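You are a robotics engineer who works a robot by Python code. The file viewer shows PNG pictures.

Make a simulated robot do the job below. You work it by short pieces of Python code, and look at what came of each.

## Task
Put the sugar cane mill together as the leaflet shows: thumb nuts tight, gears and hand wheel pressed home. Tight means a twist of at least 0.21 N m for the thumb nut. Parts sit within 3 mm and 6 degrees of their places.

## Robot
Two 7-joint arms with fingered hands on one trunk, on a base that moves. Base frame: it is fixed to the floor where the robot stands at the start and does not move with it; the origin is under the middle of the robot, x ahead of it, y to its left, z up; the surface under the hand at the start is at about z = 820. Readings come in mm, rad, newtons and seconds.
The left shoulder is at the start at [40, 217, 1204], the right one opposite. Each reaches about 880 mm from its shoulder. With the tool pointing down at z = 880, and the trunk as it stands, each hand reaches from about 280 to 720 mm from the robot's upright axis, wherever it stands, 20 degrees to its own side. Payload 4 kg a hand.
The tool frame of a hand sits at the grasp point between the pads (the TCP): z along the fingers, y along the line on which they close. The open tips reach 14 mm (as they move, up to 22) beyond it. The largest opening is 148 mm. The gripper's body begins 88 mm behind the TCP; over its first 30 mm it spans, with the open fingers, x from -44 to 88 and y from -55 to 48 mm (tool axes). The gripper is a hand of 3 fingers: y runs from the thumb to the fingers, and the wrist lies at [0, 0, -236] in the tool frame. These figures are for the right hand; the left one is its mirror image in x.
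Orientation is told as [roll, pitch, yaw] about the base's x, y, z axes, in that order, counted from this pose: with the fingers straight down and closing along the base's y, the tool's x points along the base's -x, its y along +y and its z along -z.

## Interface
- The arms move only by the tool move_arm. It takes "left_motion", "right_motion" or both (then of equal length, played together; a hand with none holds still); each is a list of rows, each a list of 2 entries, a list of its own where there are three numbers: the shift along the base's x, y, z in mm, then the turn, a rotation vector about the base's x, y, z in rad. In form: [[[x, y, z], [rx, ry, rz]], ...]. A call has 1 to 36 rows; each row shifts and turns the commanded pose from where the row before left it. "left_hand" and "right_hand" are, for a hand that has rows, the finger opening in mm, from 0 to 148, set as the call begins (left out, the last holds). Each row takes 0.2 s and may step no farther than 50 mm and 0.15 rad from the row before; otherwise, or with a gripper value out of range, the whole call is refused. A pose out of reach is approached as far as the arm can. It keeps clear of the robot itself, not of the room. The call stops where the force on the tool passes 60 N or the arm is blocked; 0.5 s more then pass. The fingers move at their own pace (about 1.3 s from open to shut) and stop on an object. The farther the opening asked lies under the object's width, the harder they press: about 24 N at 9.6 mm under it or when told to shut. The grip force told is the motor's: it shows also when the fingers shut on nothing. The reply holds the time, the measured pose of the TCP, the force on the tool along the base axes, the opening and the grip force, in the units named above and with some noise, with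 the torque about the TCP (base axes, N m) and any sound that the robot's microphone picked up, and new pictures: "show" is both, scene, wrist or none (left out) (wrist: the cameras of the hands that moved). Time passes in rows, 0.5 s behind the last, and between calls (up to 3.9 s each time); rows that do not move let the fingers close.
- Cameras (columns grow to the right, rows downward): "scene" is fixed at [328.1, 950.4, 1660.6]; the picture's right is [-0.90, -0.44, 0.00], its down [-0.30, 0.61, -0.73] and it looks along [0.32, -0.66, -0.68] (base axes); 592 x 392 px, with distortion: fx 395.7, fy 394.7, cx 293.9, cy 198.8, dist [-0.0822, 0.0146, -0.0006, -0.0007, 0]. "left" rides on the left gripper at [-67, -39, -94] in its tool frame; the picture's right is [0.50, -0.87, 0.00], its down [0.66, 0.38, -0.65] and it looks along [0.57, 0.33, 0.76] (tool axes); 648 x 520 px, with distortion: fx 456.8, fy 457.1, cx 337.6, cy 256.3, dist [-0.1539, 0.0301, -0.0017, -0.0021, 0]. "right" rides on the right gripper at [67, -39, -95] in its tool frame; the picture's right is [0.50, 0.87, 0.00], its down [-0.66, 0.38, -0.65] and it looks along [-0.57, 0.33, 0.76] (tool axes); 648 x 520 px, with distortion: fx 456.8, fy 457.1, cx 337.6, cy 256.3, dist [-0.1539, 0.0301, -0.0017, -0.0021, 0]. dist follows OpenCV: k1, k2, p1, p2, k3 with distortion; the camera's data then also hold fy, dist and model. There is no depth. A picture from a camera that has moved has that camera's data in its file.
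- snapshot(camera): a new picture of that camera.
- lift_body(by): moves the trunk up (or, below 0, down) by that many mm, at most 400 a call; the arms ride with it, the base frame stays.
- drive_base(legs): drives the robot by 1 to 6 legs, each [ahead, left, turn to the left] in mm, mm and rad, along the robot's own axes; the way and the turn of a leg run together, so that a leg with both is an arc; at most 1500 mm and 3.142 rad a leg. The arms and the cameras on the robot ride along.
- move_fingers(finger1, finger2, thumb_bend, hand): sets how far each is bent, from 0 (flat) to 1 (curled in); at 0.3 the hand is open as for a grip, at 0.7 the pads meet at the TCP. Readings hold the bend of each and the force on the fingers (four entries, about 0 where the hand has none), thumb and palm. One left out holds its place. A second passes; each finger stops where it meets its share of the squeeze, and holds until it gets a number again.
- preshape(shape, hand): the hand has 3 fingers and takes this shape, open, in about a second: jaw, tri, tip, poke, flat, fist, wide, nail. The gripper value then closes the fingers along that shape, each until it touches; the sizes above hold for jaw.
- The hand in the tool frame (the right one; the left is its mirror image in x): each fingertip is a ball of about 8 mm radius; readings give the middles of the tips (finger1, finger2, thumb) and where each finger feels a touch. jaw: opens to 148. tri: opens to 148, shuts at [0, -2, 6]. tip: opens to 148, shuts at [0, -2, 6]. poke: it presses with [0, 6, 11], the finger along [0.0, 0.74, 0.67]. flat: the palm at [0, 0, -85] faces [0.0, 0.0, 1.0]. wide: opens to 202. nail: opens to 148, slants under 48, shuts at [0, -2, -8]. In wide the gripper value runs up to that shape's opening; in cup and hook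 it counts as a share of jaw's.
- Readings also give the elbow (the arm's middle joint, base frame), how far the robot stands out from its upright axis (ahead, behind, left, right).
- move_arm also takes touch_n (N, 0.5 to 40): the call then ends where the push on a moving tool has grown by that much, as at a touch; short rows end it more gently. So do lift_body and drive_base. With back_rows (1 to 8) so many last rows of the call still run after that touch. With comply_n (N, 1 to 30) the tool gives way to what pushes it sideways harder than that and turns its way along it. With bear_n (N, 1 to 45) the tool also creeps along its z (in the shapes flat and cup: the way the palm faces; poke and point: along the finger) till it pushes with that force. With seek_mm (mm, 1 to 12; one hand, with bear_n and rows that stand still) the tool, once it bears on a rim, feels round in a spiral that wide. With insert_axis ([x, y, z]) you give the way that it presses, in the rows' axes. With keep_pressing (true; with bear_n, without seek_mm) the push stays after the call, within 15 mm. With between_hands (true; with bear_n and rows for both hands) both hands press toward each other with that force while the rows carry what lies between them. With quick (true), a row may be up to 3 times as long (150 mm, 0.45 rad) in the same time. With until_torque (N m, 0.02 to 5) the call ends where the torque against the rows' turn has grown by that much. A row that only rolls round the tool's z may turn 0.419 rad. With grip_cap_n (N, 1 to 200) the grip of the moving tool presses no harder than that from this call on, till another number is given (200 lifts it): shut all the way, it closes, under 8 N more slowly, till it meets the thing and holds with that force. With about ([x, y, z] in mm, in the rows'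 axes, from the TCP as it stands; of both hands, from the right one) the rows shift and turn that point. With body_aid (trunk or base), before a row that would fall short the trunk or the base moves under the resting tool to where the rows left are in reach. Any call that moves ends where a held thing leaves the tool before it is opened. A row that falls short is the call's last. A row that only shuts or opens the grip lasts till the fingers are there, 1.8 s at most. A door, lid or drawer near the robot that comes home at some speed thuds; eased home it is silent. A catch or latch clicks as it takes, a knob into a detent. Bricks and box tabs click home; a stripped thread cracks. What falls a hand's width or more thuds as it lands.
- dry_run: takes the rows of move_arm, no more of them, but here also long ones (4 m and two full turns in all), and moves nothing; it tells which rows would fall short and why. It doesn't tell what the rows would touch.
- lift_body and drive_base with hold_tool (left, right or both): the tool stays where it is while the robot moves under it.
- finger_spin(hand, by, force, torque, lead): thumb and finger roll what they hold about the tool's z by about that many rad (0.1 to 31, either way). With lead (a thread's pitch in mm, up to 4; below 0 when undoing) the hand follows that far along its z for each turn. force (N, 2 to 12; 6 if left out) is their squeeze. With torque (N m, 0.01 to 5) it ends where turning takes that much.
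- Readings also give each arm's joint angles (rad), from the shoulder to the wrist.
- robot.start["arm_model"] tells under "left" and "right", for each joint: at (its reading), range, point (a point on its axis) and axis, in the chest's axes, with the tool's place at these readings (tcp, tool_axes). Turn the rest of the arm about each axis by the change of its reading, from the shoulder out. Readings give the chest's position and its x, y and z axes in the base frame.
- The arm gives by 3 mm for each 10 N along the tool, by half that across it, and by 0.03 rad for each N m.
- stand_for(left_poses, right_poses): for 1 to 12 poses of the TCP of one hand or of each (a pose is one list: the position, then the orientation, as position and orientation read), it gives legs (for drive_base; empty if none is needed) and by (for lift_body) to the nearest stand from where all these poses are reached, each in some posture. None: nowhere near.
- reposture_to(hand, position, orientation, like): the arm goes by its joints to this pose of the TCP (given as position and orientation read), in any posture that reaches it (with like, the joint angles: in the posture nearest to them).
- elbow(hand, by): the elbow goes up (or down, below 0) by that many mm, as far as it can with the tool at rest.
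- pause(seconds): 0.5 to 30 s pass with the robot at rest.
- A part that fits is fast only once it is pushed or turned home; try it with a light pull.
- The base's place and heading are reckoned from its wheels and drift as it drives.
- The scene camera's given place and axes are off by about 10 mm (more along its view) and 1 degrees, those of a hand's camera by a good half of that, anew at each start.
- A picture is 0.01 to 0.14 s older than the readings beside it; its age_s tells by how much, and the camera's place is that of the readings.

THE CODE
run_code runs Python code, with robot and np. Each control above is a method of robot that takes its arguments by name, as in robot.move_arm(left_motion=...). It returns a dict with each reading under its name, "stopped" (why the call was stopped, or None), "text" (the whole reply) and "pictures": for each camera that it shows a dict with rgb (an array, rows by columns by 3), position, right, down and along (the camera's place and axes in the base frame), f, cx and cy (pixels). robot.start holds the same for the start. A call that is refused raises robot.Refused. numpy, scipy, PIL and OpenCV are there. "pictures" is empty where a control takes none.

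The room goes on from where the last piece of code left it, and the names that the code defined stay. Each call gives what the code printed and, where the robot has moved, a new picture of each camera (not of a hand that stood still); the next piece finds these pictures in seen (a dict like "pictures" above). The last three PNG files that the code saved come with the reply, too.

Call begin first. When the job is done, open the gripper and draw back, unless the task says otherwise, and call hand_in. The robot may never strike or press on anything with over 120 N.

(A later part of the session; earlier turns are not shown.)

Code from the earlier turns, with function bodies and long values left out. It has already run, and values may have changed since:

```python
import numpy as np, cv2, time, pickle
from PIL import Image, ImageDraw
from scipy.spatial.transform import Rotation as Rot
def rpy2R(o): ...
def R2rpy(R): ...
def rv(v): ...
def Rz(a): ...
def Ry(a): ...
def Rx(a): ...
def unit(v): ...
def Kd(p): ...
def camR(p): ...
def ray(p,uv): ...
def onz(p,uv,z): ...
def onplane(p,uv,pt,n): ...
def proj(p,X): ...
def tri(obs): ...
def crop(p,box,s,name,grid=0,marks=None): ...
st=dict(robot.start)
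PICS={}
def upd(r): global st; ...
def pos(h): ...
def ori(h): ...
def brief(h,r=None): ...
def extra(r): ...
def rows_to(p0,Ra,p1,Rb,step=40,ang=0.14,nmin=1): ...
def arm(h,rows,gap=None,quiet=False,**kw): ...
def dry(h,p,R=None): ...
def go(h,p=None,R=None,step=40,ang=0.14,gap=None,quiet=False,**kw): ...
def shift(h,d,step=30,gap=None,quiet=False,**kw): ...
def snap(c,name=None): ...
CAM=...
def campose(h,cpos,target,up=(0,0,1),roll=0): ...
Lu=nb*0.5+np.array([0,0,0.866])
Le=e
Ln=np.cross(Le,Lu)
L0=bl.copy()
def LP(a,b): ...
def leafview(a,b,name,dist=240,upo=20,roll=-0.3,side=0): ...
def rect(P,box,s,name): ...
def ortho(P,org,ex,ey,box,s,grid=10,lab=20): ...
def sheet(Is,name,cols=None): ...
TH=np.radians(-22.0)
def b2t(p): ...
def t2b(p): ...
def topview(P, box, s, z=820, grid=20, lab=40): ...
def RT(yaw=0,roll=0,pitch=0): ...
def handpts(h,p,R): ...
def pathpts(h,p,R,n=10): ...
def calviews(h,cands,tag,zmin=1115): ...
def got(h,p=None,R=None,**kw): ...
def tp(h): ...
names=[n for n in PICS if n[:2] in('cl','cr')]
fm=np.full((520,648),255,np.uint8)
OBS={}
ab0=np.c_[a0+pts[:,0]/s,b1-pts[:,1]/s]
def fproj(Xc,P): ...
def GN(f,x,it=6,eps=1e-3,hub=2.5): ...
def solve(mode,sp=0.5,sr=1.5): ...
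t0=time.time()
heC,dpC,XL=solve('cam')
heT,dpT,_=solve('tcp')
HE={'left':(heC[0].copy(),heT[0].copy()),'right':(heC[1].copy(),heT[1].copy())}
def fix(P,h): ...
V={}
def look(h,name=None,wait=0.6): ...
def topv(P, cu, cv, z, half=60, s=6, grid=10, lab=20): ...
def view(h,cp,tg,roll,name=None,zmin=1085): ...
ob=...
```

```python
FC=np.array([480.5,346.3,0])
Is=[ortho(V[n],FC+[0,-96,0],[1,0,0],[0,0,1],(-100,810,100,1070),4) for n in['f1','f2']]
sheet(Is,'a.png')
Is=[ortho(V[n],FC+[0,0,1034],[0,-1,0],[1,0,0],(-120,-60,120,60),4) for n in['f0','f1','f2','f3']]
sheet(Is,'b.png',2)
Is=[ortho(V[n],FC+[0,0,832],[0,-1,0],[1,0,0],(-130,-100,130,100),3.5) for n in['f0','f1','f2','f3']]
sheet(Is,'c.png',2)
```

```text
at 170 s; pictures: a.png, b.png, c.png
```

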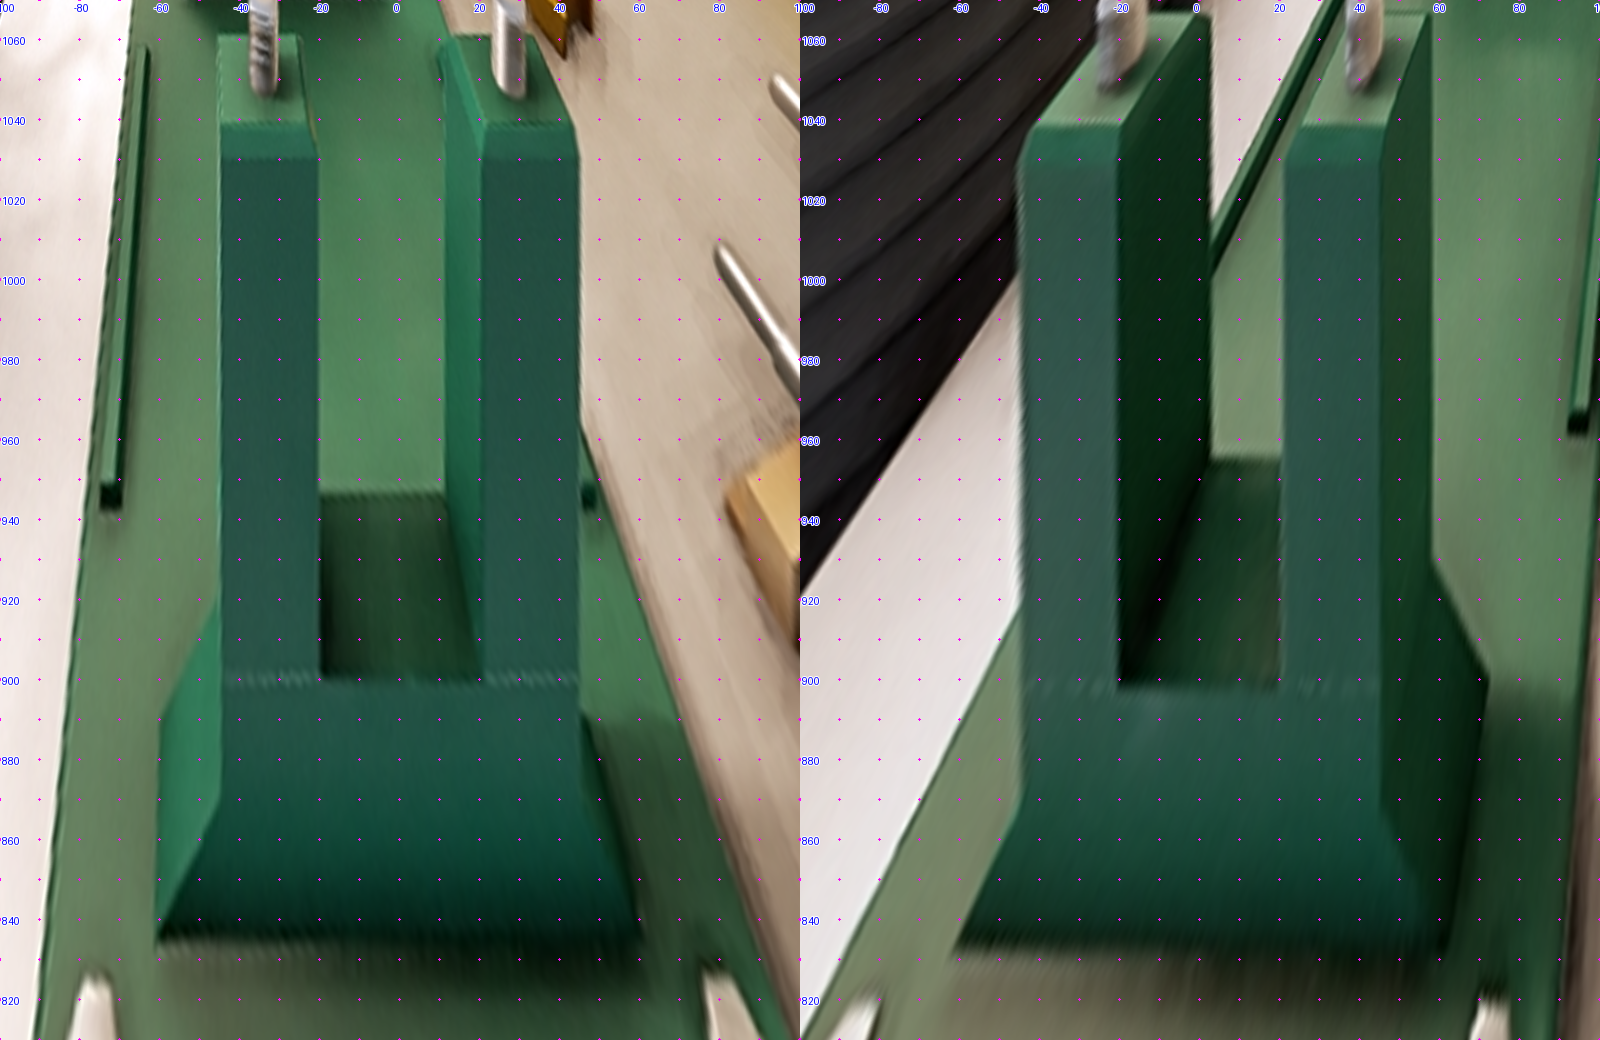

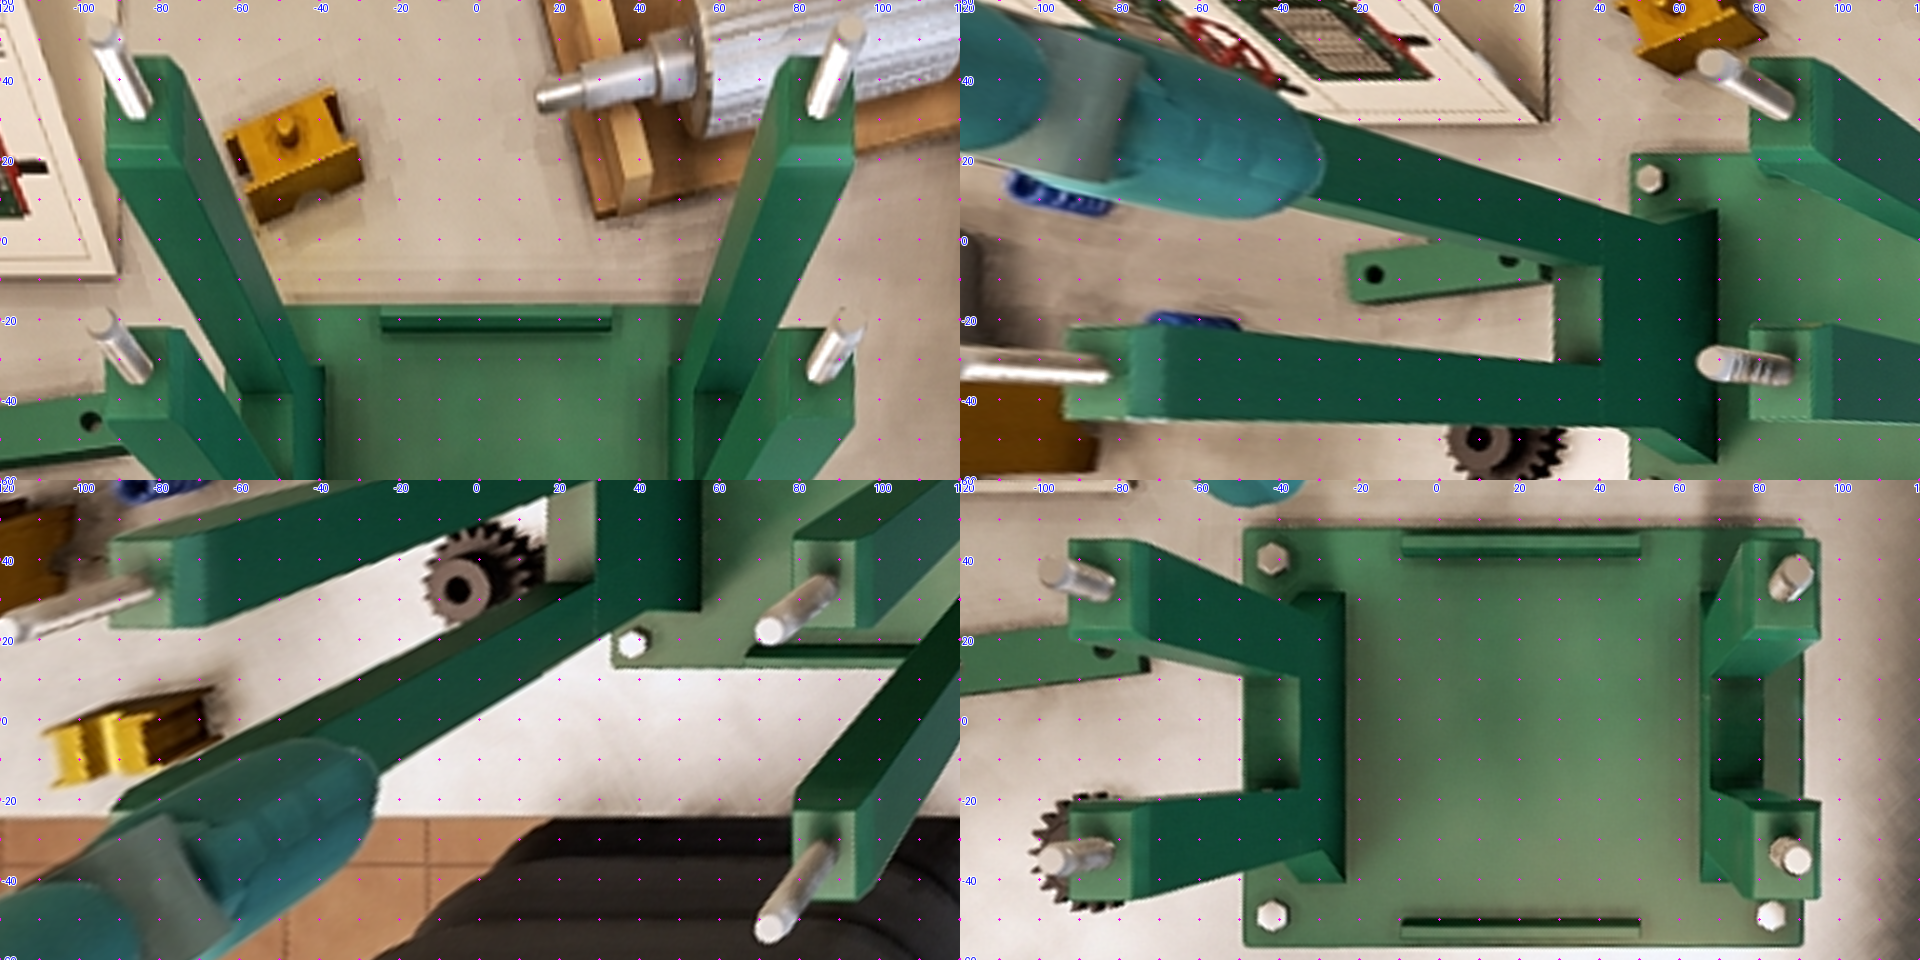

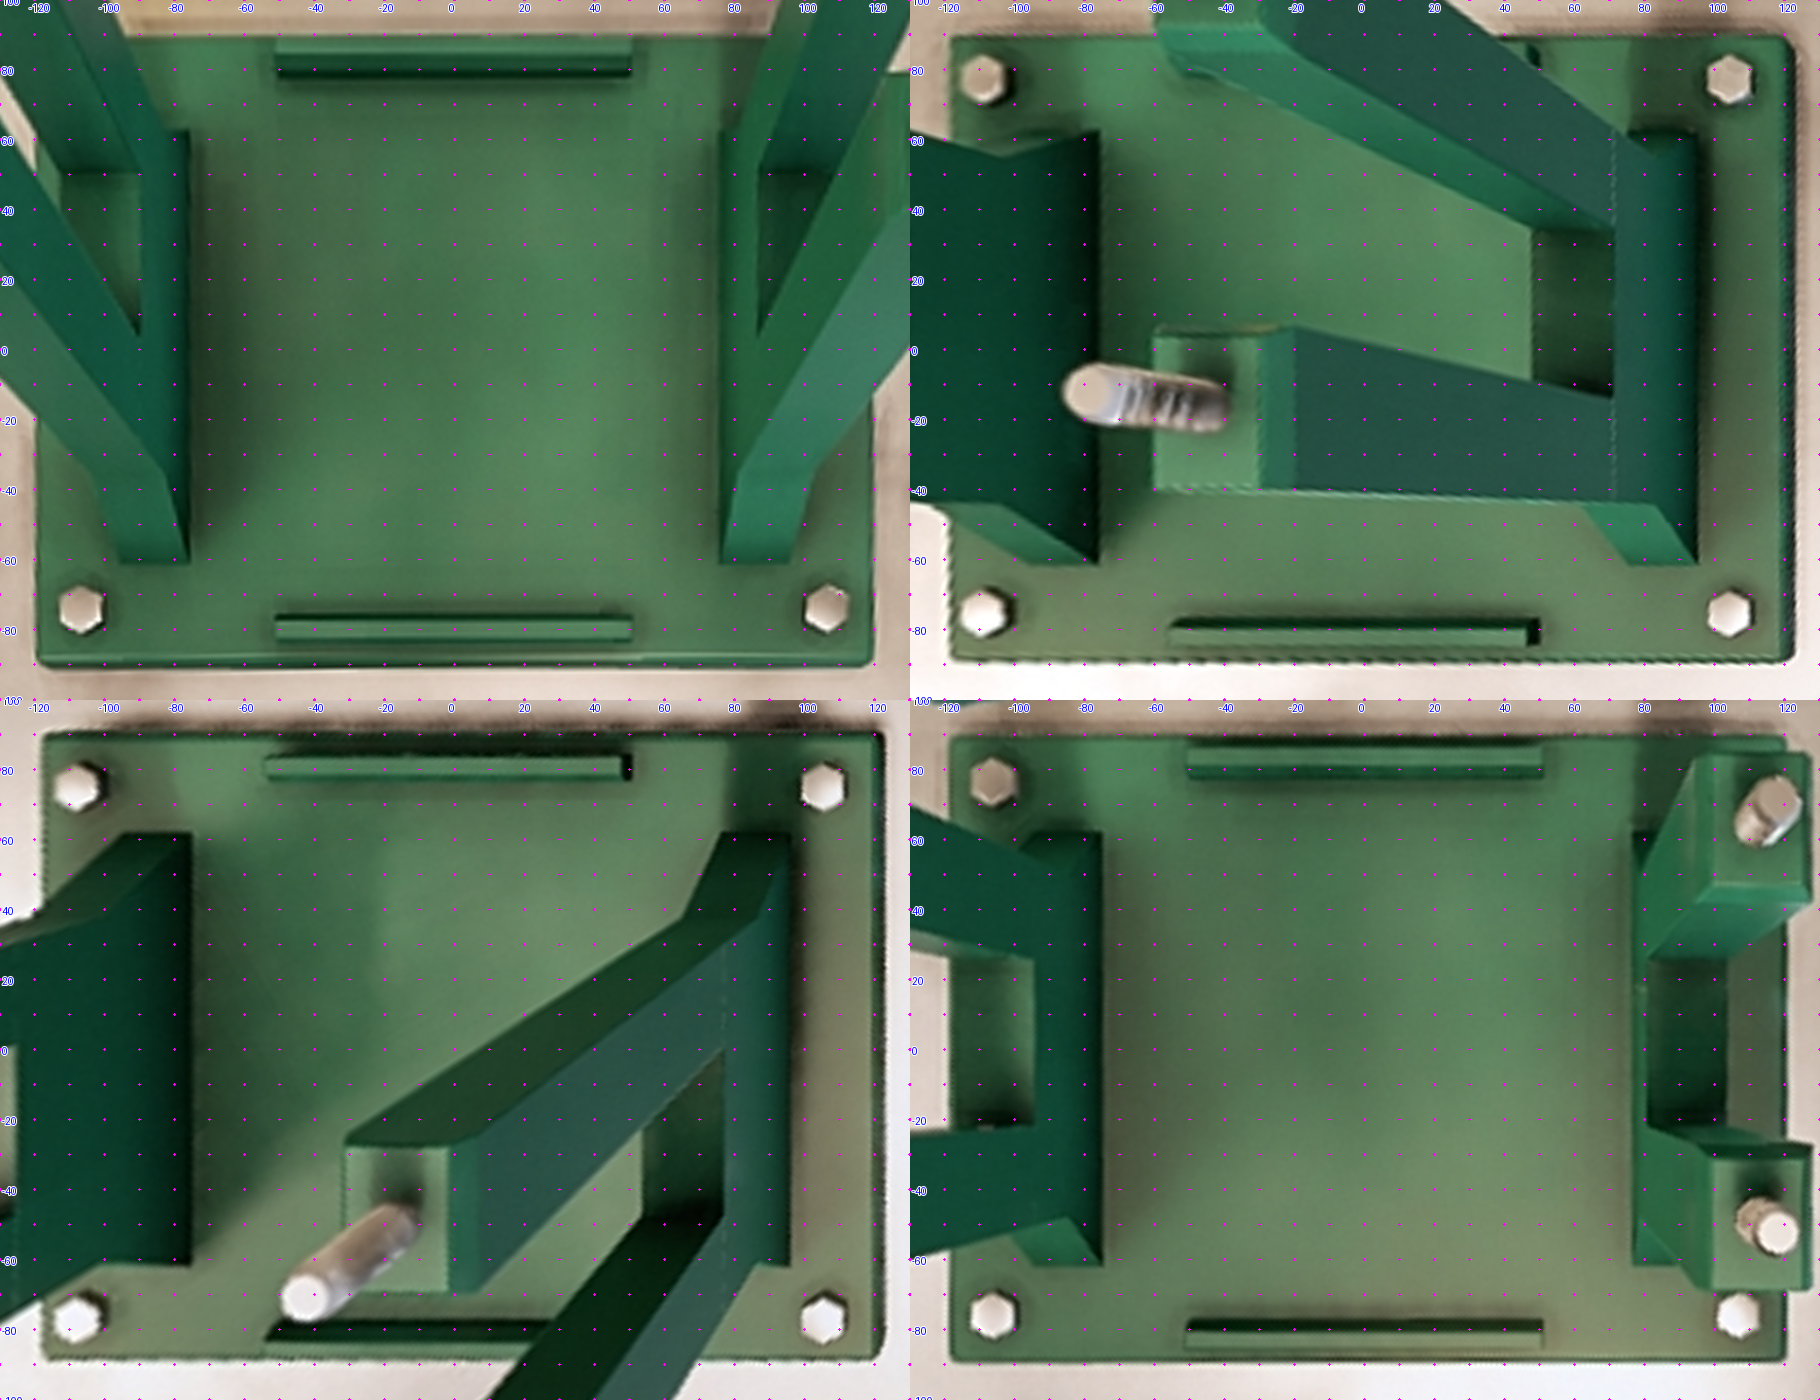

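```python
got('right',[450,120,1230],RT(-0.3))
def tool_view(h,p,yaw,name,roll=0,pitch=0,zmin=900):
    R=RT(yaw,roll,pitch); t=dry(h,t2b(p),R)['text']
    if 'every row' not in t: print(p,yaw,t[:250]); return
    got(h,p,R,quiet=True); print(name,st[h+'_joint angles'],b2t(st[h+'_elbow']).round()); return look(h,name,1.0)
got('left',[420,850,1150],RT(np.radians(150)))
tool_view('left',[430,830,1020],np.radians(150),'l0')
tool_view('left',[430,720,1000],np.radians(200),'l1')
tool_view('left',[430,720,1000],np.radians(-60+360),'l2')
sheet([Image.fromarray(V[n]['rgb']) for n in V if n[0]=='l'],'a.png',2)
```

```text
r t 171.4 p [ 462.2  -57.9 1229.9] o [ 0.01   0.001 -0.681] F [ 0.6 -0.4  0.3] T [-0.04  0.    0.  ] gap 147.1 g 0.1 stop: None
    {"right joints allow a turn about the tool's z of": [1.396, -4.887]}
l t 173.9 p [ 709.7  631.5 1148.9] o [0.004 0.007 2.236] F [-0.1 -0.1  0.1] T [ 0.    0.01 -0.03] gap 147.9 g 0.1 stop: None
    {"left joints allow a turn about the tool's z of": [4.014, -2.443]}
l0 [2.117, 1.306, -2.025, 2.168, -2.023, 1.895, 1.267] [ 217. 1012. 1258.]
l1 [1.89, 1.044, -1.847, 2.307, -2.009, 1.778, 2.59] [ 307.  968. 1264.]
[430, 720, 1000] 5.235987755982989 left hand would fall short: row 7, 8, 9 (row 7: joint 5, 6, 7 at its end (1 is at the shoulder); short by 2.0 mm and 0.227 rad; another posture of the arm reaches the last pose; with body_aid the robot looks for a place from which the rows are in rea
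at 179 s; pictures: scene, right, left, a.png
```

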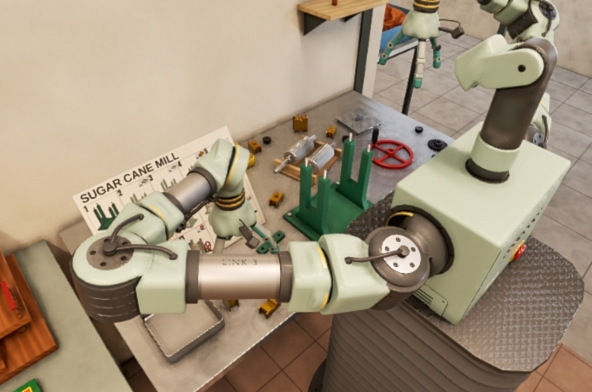

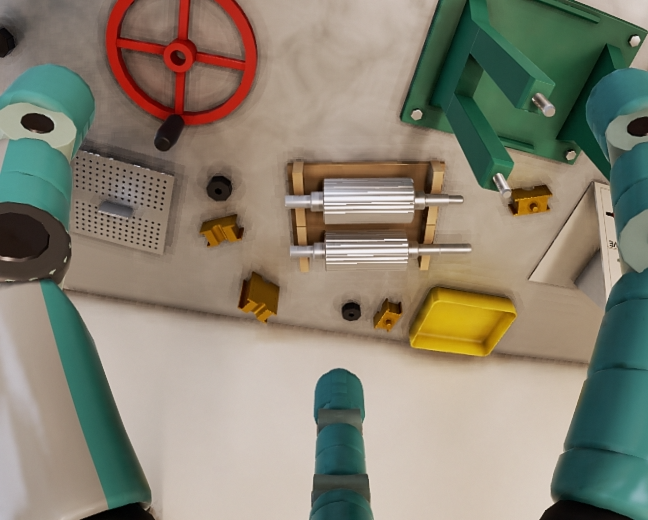

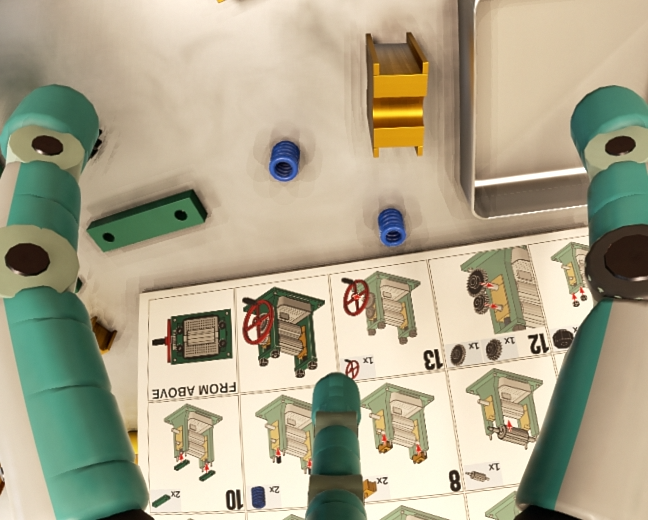

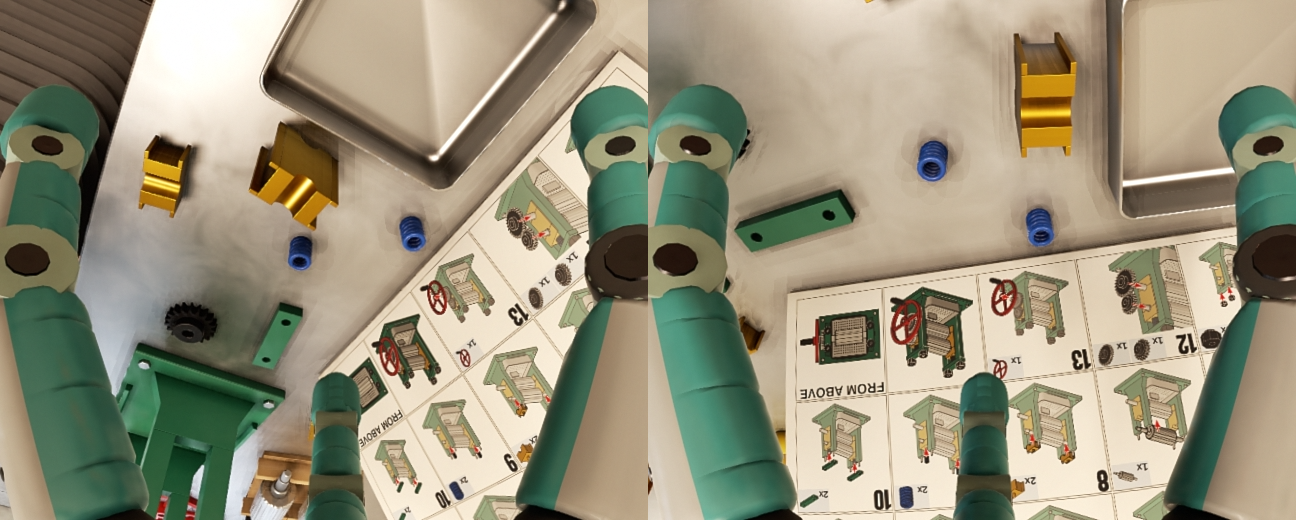

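```python
tool_view('left',[400,860,1020],np.radians(215),'l2')
tool_view('left',[450,860,1020],np.radians(90),'l3')
tool_view('left',[440,720,980],np.radians(50),'l4')
tool_view('left',[440,700,990],np.radians(120),'l5')
sheet([Image.fromarray(V[n]['rgb']) for n in ['l2','l3','l4','l5'] if n in V],'a.png',2)
```

```text
l2 [2.026, 1.452, -1.876, 2.21, -2.115, 2.026, 2.262] [ 170. 1028. 1230.]
l3 [2.142, 1.312, -2.066, 2.033, -2.025, 1.892, 0.072] [ 211. 1014. 1256.]
l4 [1.97, 1.002, -2.025, 2.283, -1.974, 1.618, 0.037] [ 312.  965. 1276.]
l5 [1.857, 0.983, -1.847, 2.279, -2.005, 1.728, 1.257] [ 325.  952. 1260.]
at 192 s; pictures: scene, left, a.png
```

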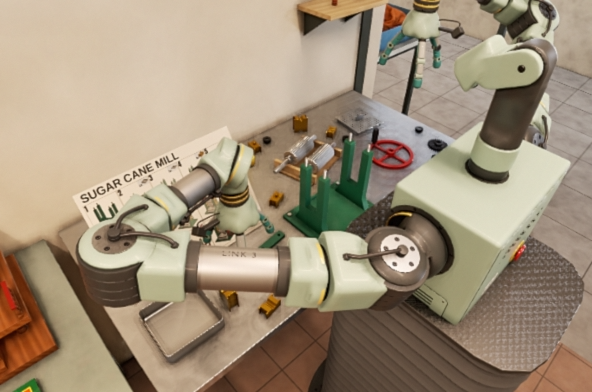

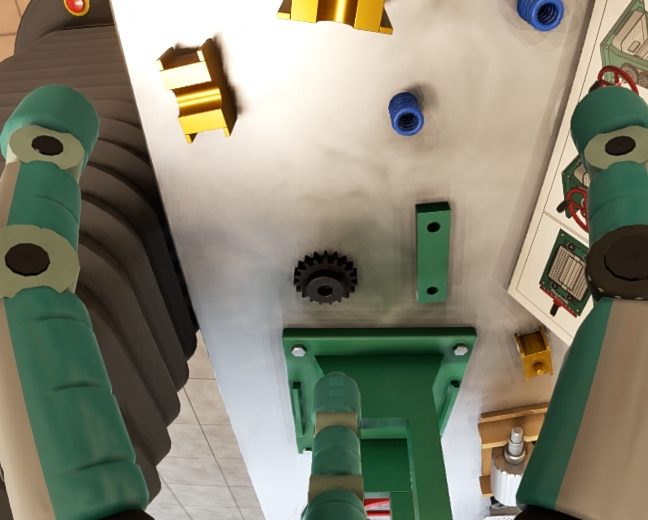

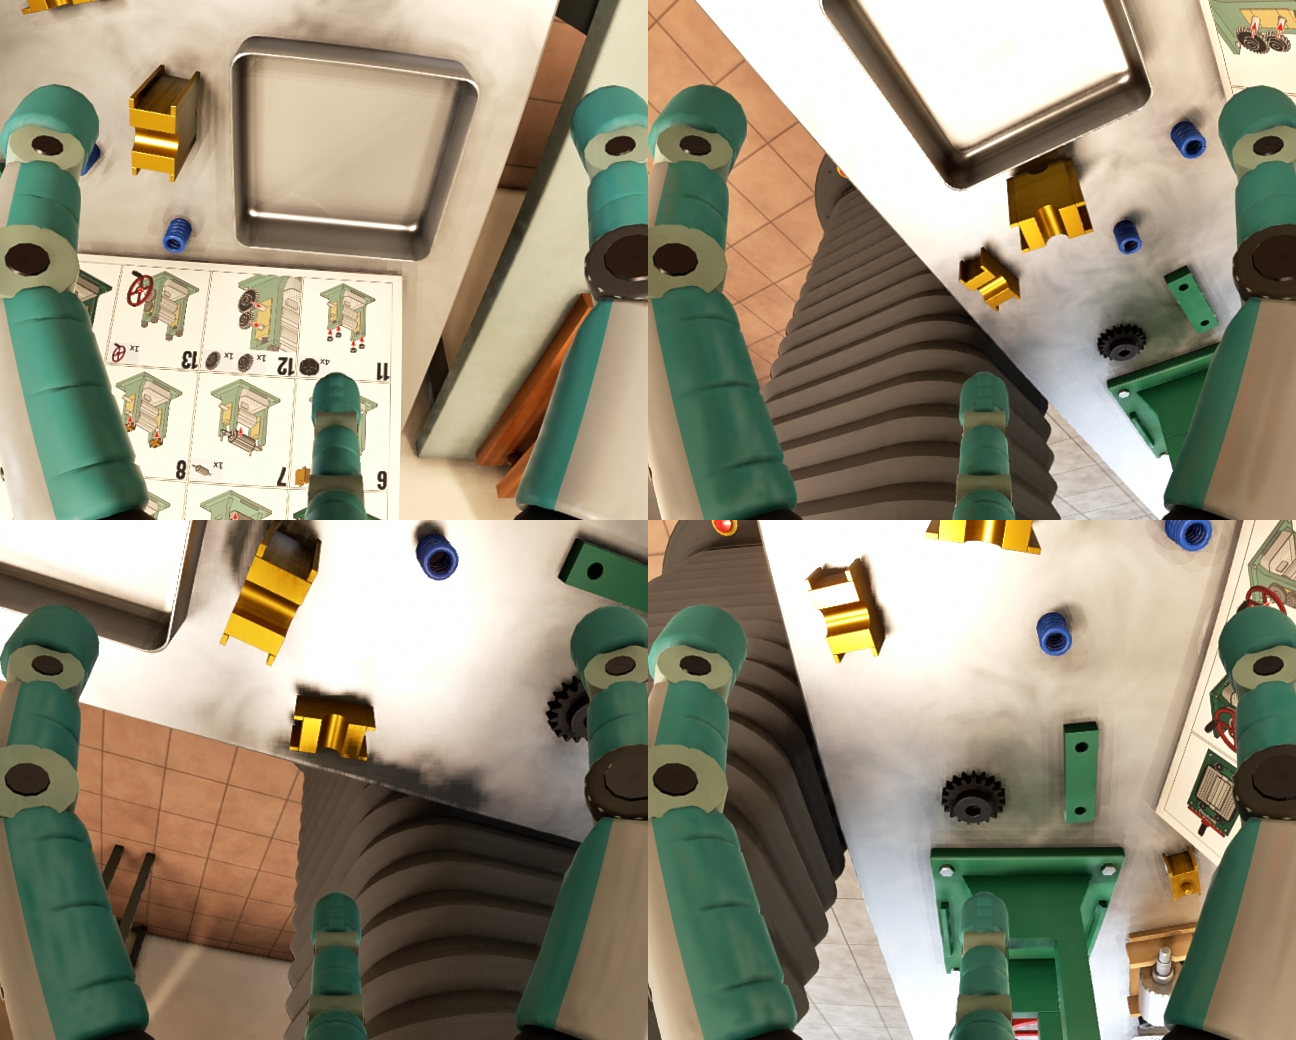

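```python
print('mid',tri([(V['l1'],(377,156)),(V['l2'],(135,178)),(V['l4'],(221,123))]))
print('mid',tri([(V['l1'],(421,155)),(V['l2'],(172,181)),(V['l4'],(270,144))]))
print('bar',tri([(V['l1'],(180,215)),(V['l5'],(433,227)),(V['l4'],(595,51)),(V['l0'],(287,323))]))
print('bar',tri([(V['l1'],(108,237)),(V['l5'],(432,290)),(V['l0'],(265,361))]))
print('spr',tri([(V['l1'],(283,167)),(V['l5'],(407,122)),(V['l4'],(440,42)),(V['l0'],(299,260))]))
print('spr',tri([(V['l1'],(392,236)),(V['l2'],(175,242)),(V['l3'],(544,146)),(V['l0'],(414,240))]))
print('low',tri([(V['l5'],(191,143)),(V['l0'],(138,207)),(V['l4'],(367,238))]))
sheet([topv(V[n],435,755,874,45,6) for n in ['l0','l1','l2','l4']]+[topv(V[n],358,690,842,45,6) for n in ['l0','l5']],'a.png',3)
sheet([topv(V[n],465,870,856,100,4) for n in ['l0','l1','l2','l3']],'b.png',2)
```

```text
mid (array([441.099, 752.514, 922.191]), array([15.112,  4.098, 11.497]))
mid (array([442.566, 758.504, 919.884]), array([ 3.481, 16.573, 15.475]))
bar (array([510.778, 591.7  , 834.934]), array([0.8  , 1.164, 0.303, 2.097]))
bar (array([517.389, 528.937, 837.453]), array([0.968, 0.645, 1.427]))
spr (array([481.821, 677.192, 844.428]), array([0.748, 1.019, 0.173, 0.944]))
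spr (array([551.854, 741.269, 842.585]), array([0.544, 1.111, 0.466, 0.616]))
low (array([351.959, 663.787, 845.03 ]), array([0.454, 0.249, 0.267]))
at 192 s; pictures: a.png, b.png
```

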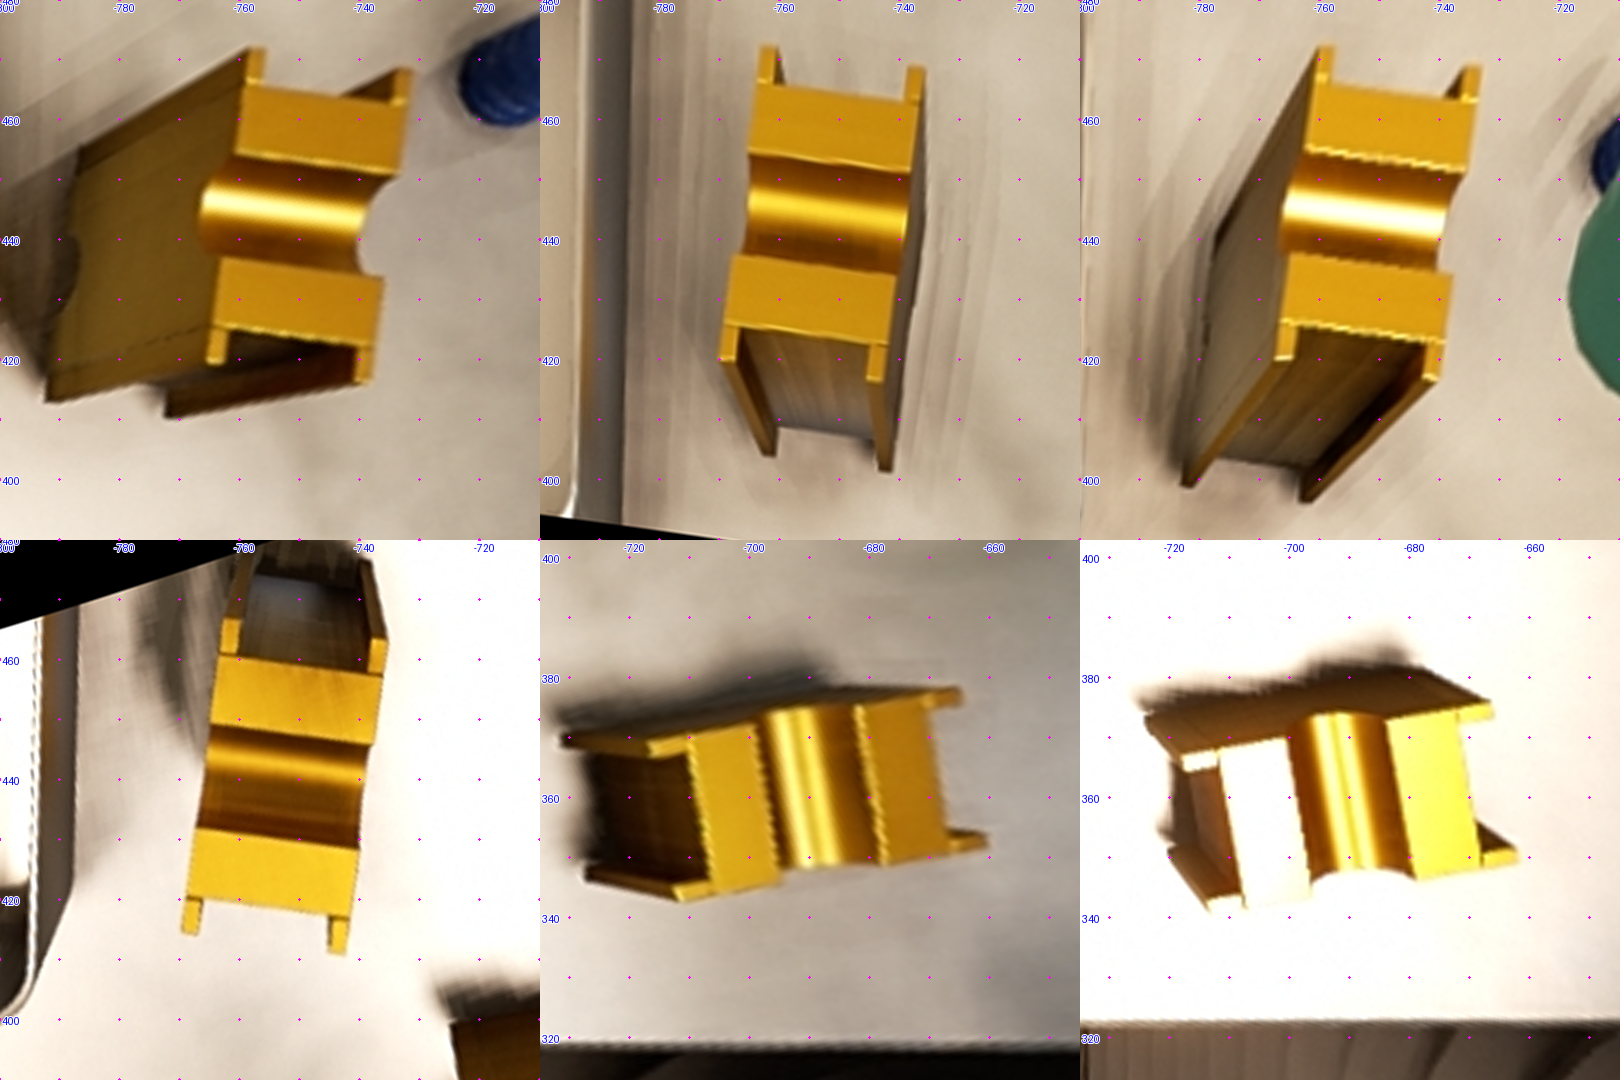

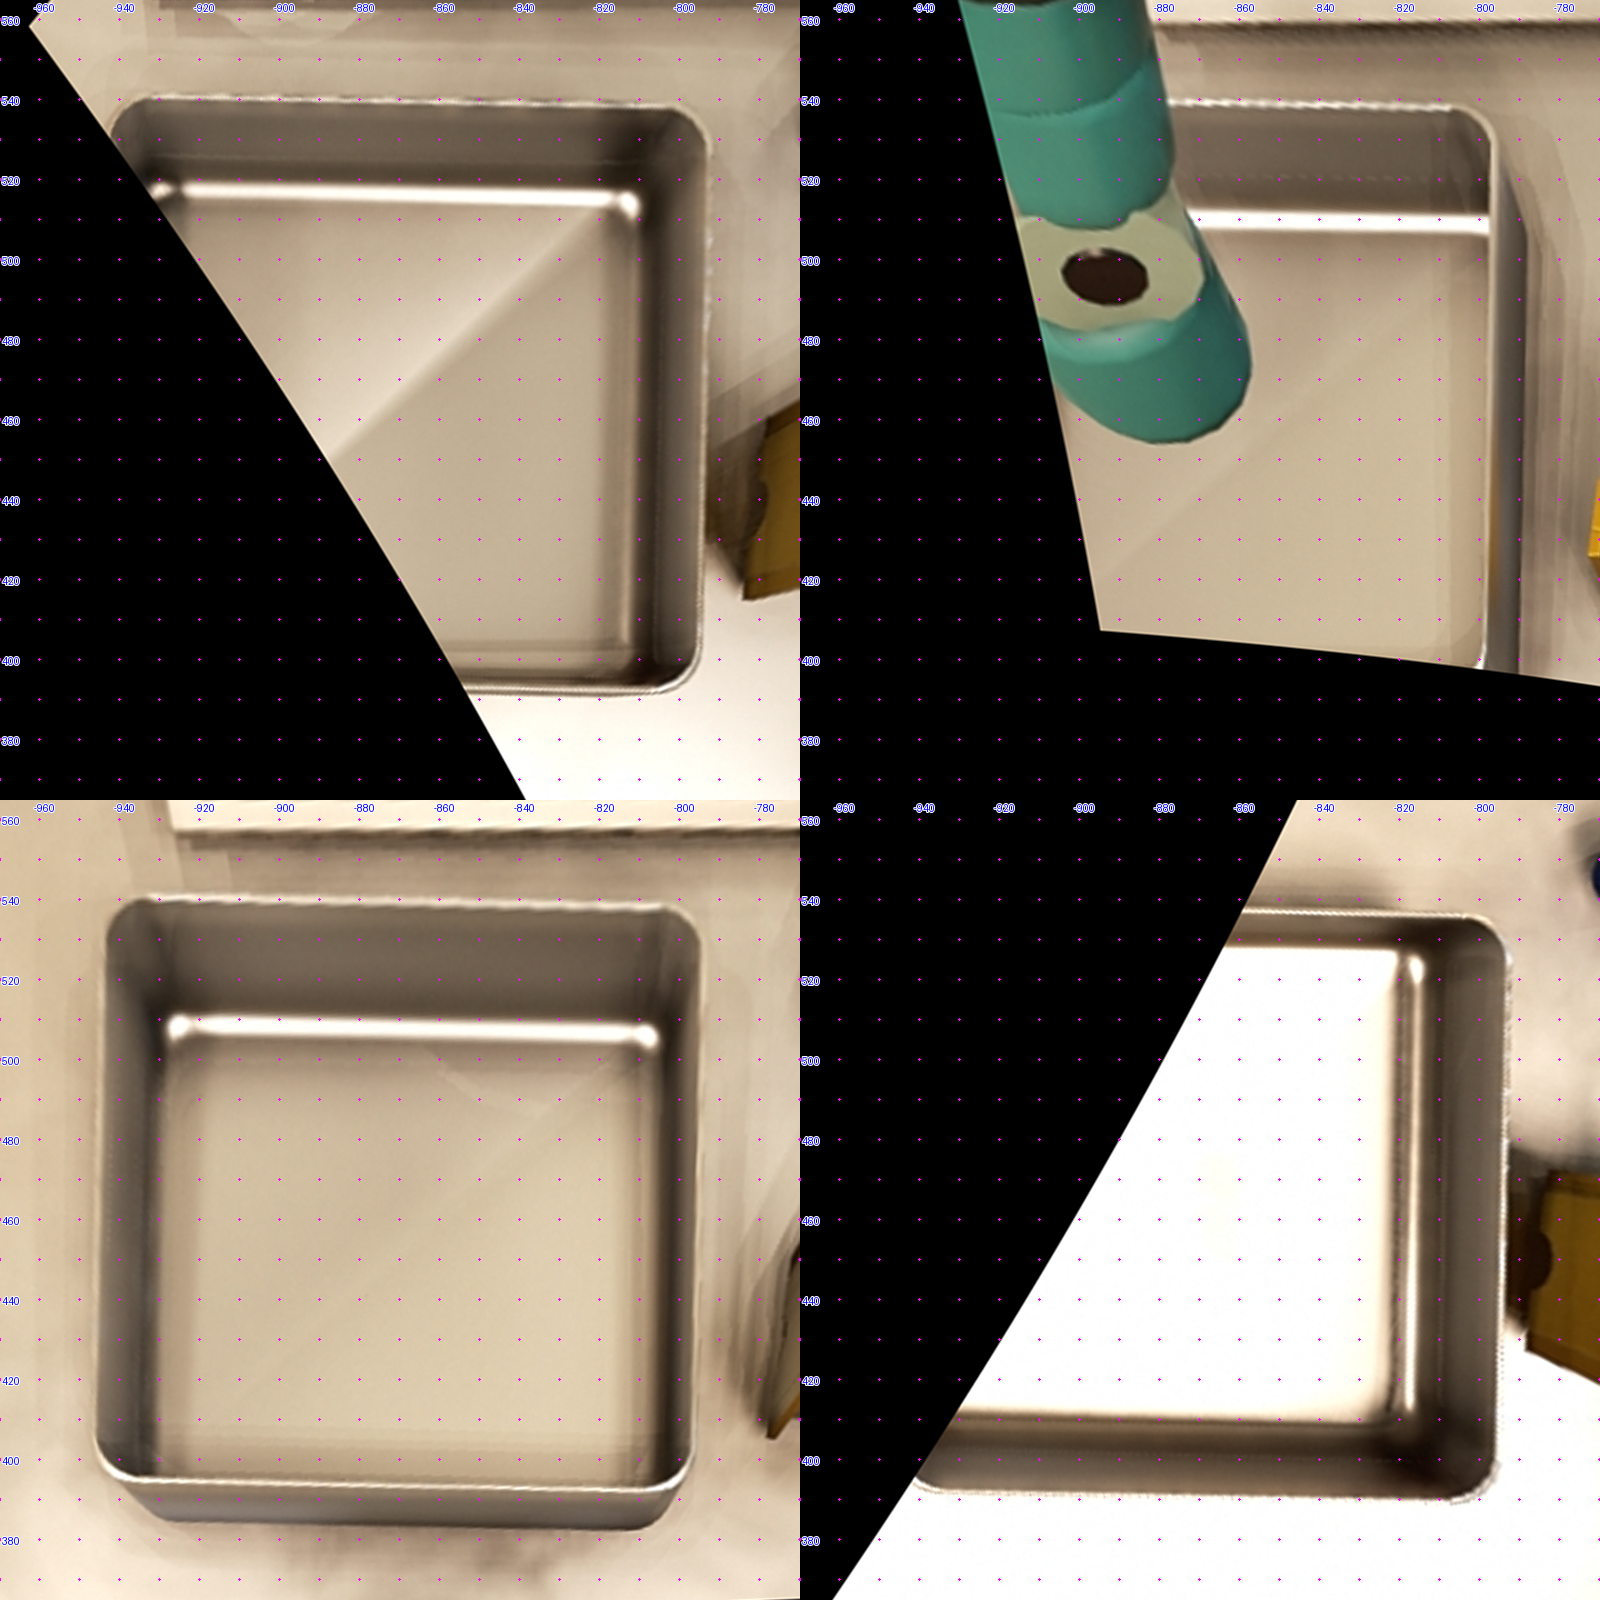

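```python
lib3=r'''
from scipy import ndimage as ndi
def seg(a,b,n=None,trim=0.12):
    a=np.array(a,float);b=np.array(b,float); n=n or 8
    t=np.linspace(trim,1-trim,n)[:,None]; return np.c_[a+(b-a)*t,np.tile(unit(b-a),(n,1))]
def circ(c,r,n=24,R=np.eye(3),a0=0,a1=2*np.pi):
    t=a0+(a1-a0)*(np.arange(n)+.5)/n
    return np.c_[np.array(c)+np.c_[r*np.cos(t),r*np.sin(t),0*t]@R.T,np.c_[-np.sin(t),np.cos(t),0*t]@R.T]
def place(E,p,R): return np.c_[E[:,:3]@R.T+np.array(p),E[:,3:]@R.T]
def pj(P,X):
    return fproj((np.array(X).reshape(-1,3)-P['position'])@np.array([P['right'],P['down'],P['along']]).T,P)
def fmask(P):
    hsv=cv2.cvtColor(P['rgb'],cv2.COLOR_RGB2HSV)
    if P['st'][P['hand']+'_finger_gap']>140: return fm>0
    m=((hsv[...,0]>82)&(hsv[...,0]<102)&(hsv[...,1]>70)).astype(np.uint8)
    m=cv2.morphologyEx(m,cv2.MORPH_OPEN,np.ones((5,5),np.uint8))
    return cv2.dilate(m,np.ones((7,7),np.uint8))==0
def efit(model,x0,views,sig=None,rng=(8,5,3,2,2),thr=4,verbose=True,mask=True):
    x=np.array(x0,float); x0=x.copy(); sig=np.full(len(x),30.) if sig is None else np.array(sig,float)
    ims=[ndi.gaussian_filter(P['rgb'].astype(float),(0.6,0.6,0)) for P in views]; ms=[fmask(P) if mask else np.ones((520,648),bool) for P in views]
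    for rg in rng:
        T=[]
        for P,im,m in zip(views,ims,ms):
            E=model(x,P); u=pj(P,E[:,:3]); t=pj(P,E[:,:3]+0.1*E[:,3:])-u; t/=np.linalg.norm(t,axis=1)[:,None]+1e-12; n=np.c_[-t[:,1],t[:,0]]
            ok=(u[:,0]>3)&(u[:,0]<644)&(u[:,1]>3)&(u[:,1]<516); ui=np.clip(np.round(u).astype(int),0,[647,519]); ok&=m[ui[:,1],ui[:,0]]
            s=np.arange(-rg-0.5,rg+0.51,0.25); g=0
            for o in(-1,0,1):
                q=u[:,None]+s[None,:,None]*n[:,None]+o*t[:,None]
                g=g+np.stack([ndi.map_coordinates(im[...,c],[q[...,1],q[...,0]],order=1,mode='nearest') for c in range(3)],-1)/3
            d=np.linalg.norm(g[:,4:]-g[:,:-4],axis=-1); s2=s[2:-2]
            k=(np.sqrt(d)*np.exp(-0.5*(s2/(1.2*rg))**2)).argmax(1)
            for _ in range(3):
                kk=np.clip(k[:,None]+[-1,0,1],0,len(s2)-1); k=kk[np.arange(len(k)),np.take_along_axis(d,kk,1).argmax(1)]
            ok&=(d[np.arange(len(k)),k]>thr)&(k>0)&(k<len(s2)-1)
            T.append((ok,u+s2[k][:,None]*n,n))
        def res(x): return np.concatenate([((pj(P,model(x,P)[:,:3])-q)*n).sum(1)[ok] for P,(ok,q,n) in zip(views,T)])
        for it in range(4):
            r=res(x); J=np.array([(res(x+1e-3*e)-r)/1e-3 for e in np.eye(len(x))]).T
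            w=1/(1+(r/max(0.6,rg/4))**2)/0.5**2
            H=J.T@(J*w[:,None])+np.diag(1/sig**2); x=x-np.linalg.solve(H,J.T@(w*r)+(x-x0)/sig**2)
    r=res(x)
    if verbose: print('fit',x.round(2),'n',[int(t[0].sum()) for t in T],'med',round(float(np.median(abs(r))),2),'sd',np.sqrt(np.diag(np.linalg.inv(H))).round(2))
    return x
def overlay(model,x,views,name,size=450,cols=None,margin=20):
    Is=[]
    for P in views:
        u=pj(P,model(x,P)[:,:3]); c=(u.max(0)+u.min(0))/2; h=min(330,int((u.max(0)-u.min(0)).max()/2+margin))
        b=(int(c[0])-h,int(c[1])-h,int(c[0])+h,int(c[1])+h); s=size/(2*h)
        I=crop(P,b,s,None); D=ImageDraw.Draw(I)
        for a in u:
            X,Y=(a[0]-b[0]+.5)*s-.5,(a[1]-b[1]+.5)*s-.5; D.ellipse([X-1,Y-1,X+1,Y+1],fill=(255,0,255))
        D.text((3,3),P.get('name',''),fill=(0,0,255)); Is.append(I)
    if name: sheet(Is,name,cols or min(4,len(Is)))
    return Is
def blockE(L=52,W=26.5,Lb=39.6,notch=8.3,top=False):
    E=[]
    for s in(1,-1):
        if top: E.append(seg([-L/2,s*W/2,0],[L/2,s*W/2,0],14,0.05))
        for t in(1,-1):
            if not top: E.append(seg([t*notch,s*W/2,0],[t*L/2,s*W/2,0],7))
            E.append(seg([t*L/2,s*W/2,0],[t*L/2,s*(W/2-3),0],2,0.35))
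            E.append(seg([t*L/2,s*(W/2-3),0],[t*Lb/2,s*(W/2-3),0],2,0.3))
        E.append(seg([s*Lb/2,-W/2+3,0],[s*Lb/2,W/2-3,0],7))
        if not top: E.append(seg([s*notch,-W/2,0],[s*notch,W/2,0],7))
    return np.vstack(E)
def rectE(a,b,n=14,trim=0.15):
    return np.vstack([seg([-a/2,s*b/2,0],[a/2,s*b/2,0],n,trim) for s in(1,-1)]+[seg([s*a/2,-b/2,0],[s*a/2,b/2,0],n,trim) for s in(1,-1)])
D2R=np.pi/180
'''
open('lib3.py','w').write(lib3); exec(lib3)
mB=lambda x,P: place(blockE(x[4],x[5],x[6],x[7]),x[:3],Rz(x[3]*D2R))
vs=[V[n] for n in['l0','l1','l2','l3','l4']]
xm1=efit(mB,[441,752,879,-6,51,26,39.5,8.3],vs); I1=overlay(mB,xm1,vs,None,380)
vs=[V[n] for n in['l0','l3','l4','l5']]
xl1=efit(mB,[361,690,845,-79,51,26,39.5,8.3],vs); I2=overlay(mB,xl1,vs,None,380)
sheet(I1+I2,'a.png',5)
mT=lambda x,P: place(rectE(x[4],x[5]),x[:3],Rz(x[3]*D2R))
vs=[V[n] for n in['l0','l1','l2','l3','l4']]
xt=efit(mT,[465,870,861,-1,144,145],vs,rng=(5,3,2,2)); overlay(mT,xt,vs,'b.png',600,3);
```

```text
fit [441.61 752.46 879.94  -7.86  51.65  26.97  39.68   8.35] n [71, 72, 72, 72, 72] med 0.5 sd [0.03 0.03 0.06 0.07 0.14 0.05 0.11 0.05]
fit [360.2  692.08 846.73 -80.5   51.49  26.72  39.56   8.31] n [71, 70, 72, 69] med 0.33 sd [0.07 0.06 0.12 0.12 0.15 0.09 0.12 0.06]
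fit [464.39 869.97 858.55  -1.31 144.4  147.44] n [33, 20, 56, 34, 9] med 0.25 sd [0.06 0.06 0.1  0.06 0.11 0.12]
at 192 s; pictures: a.png, b.png
```

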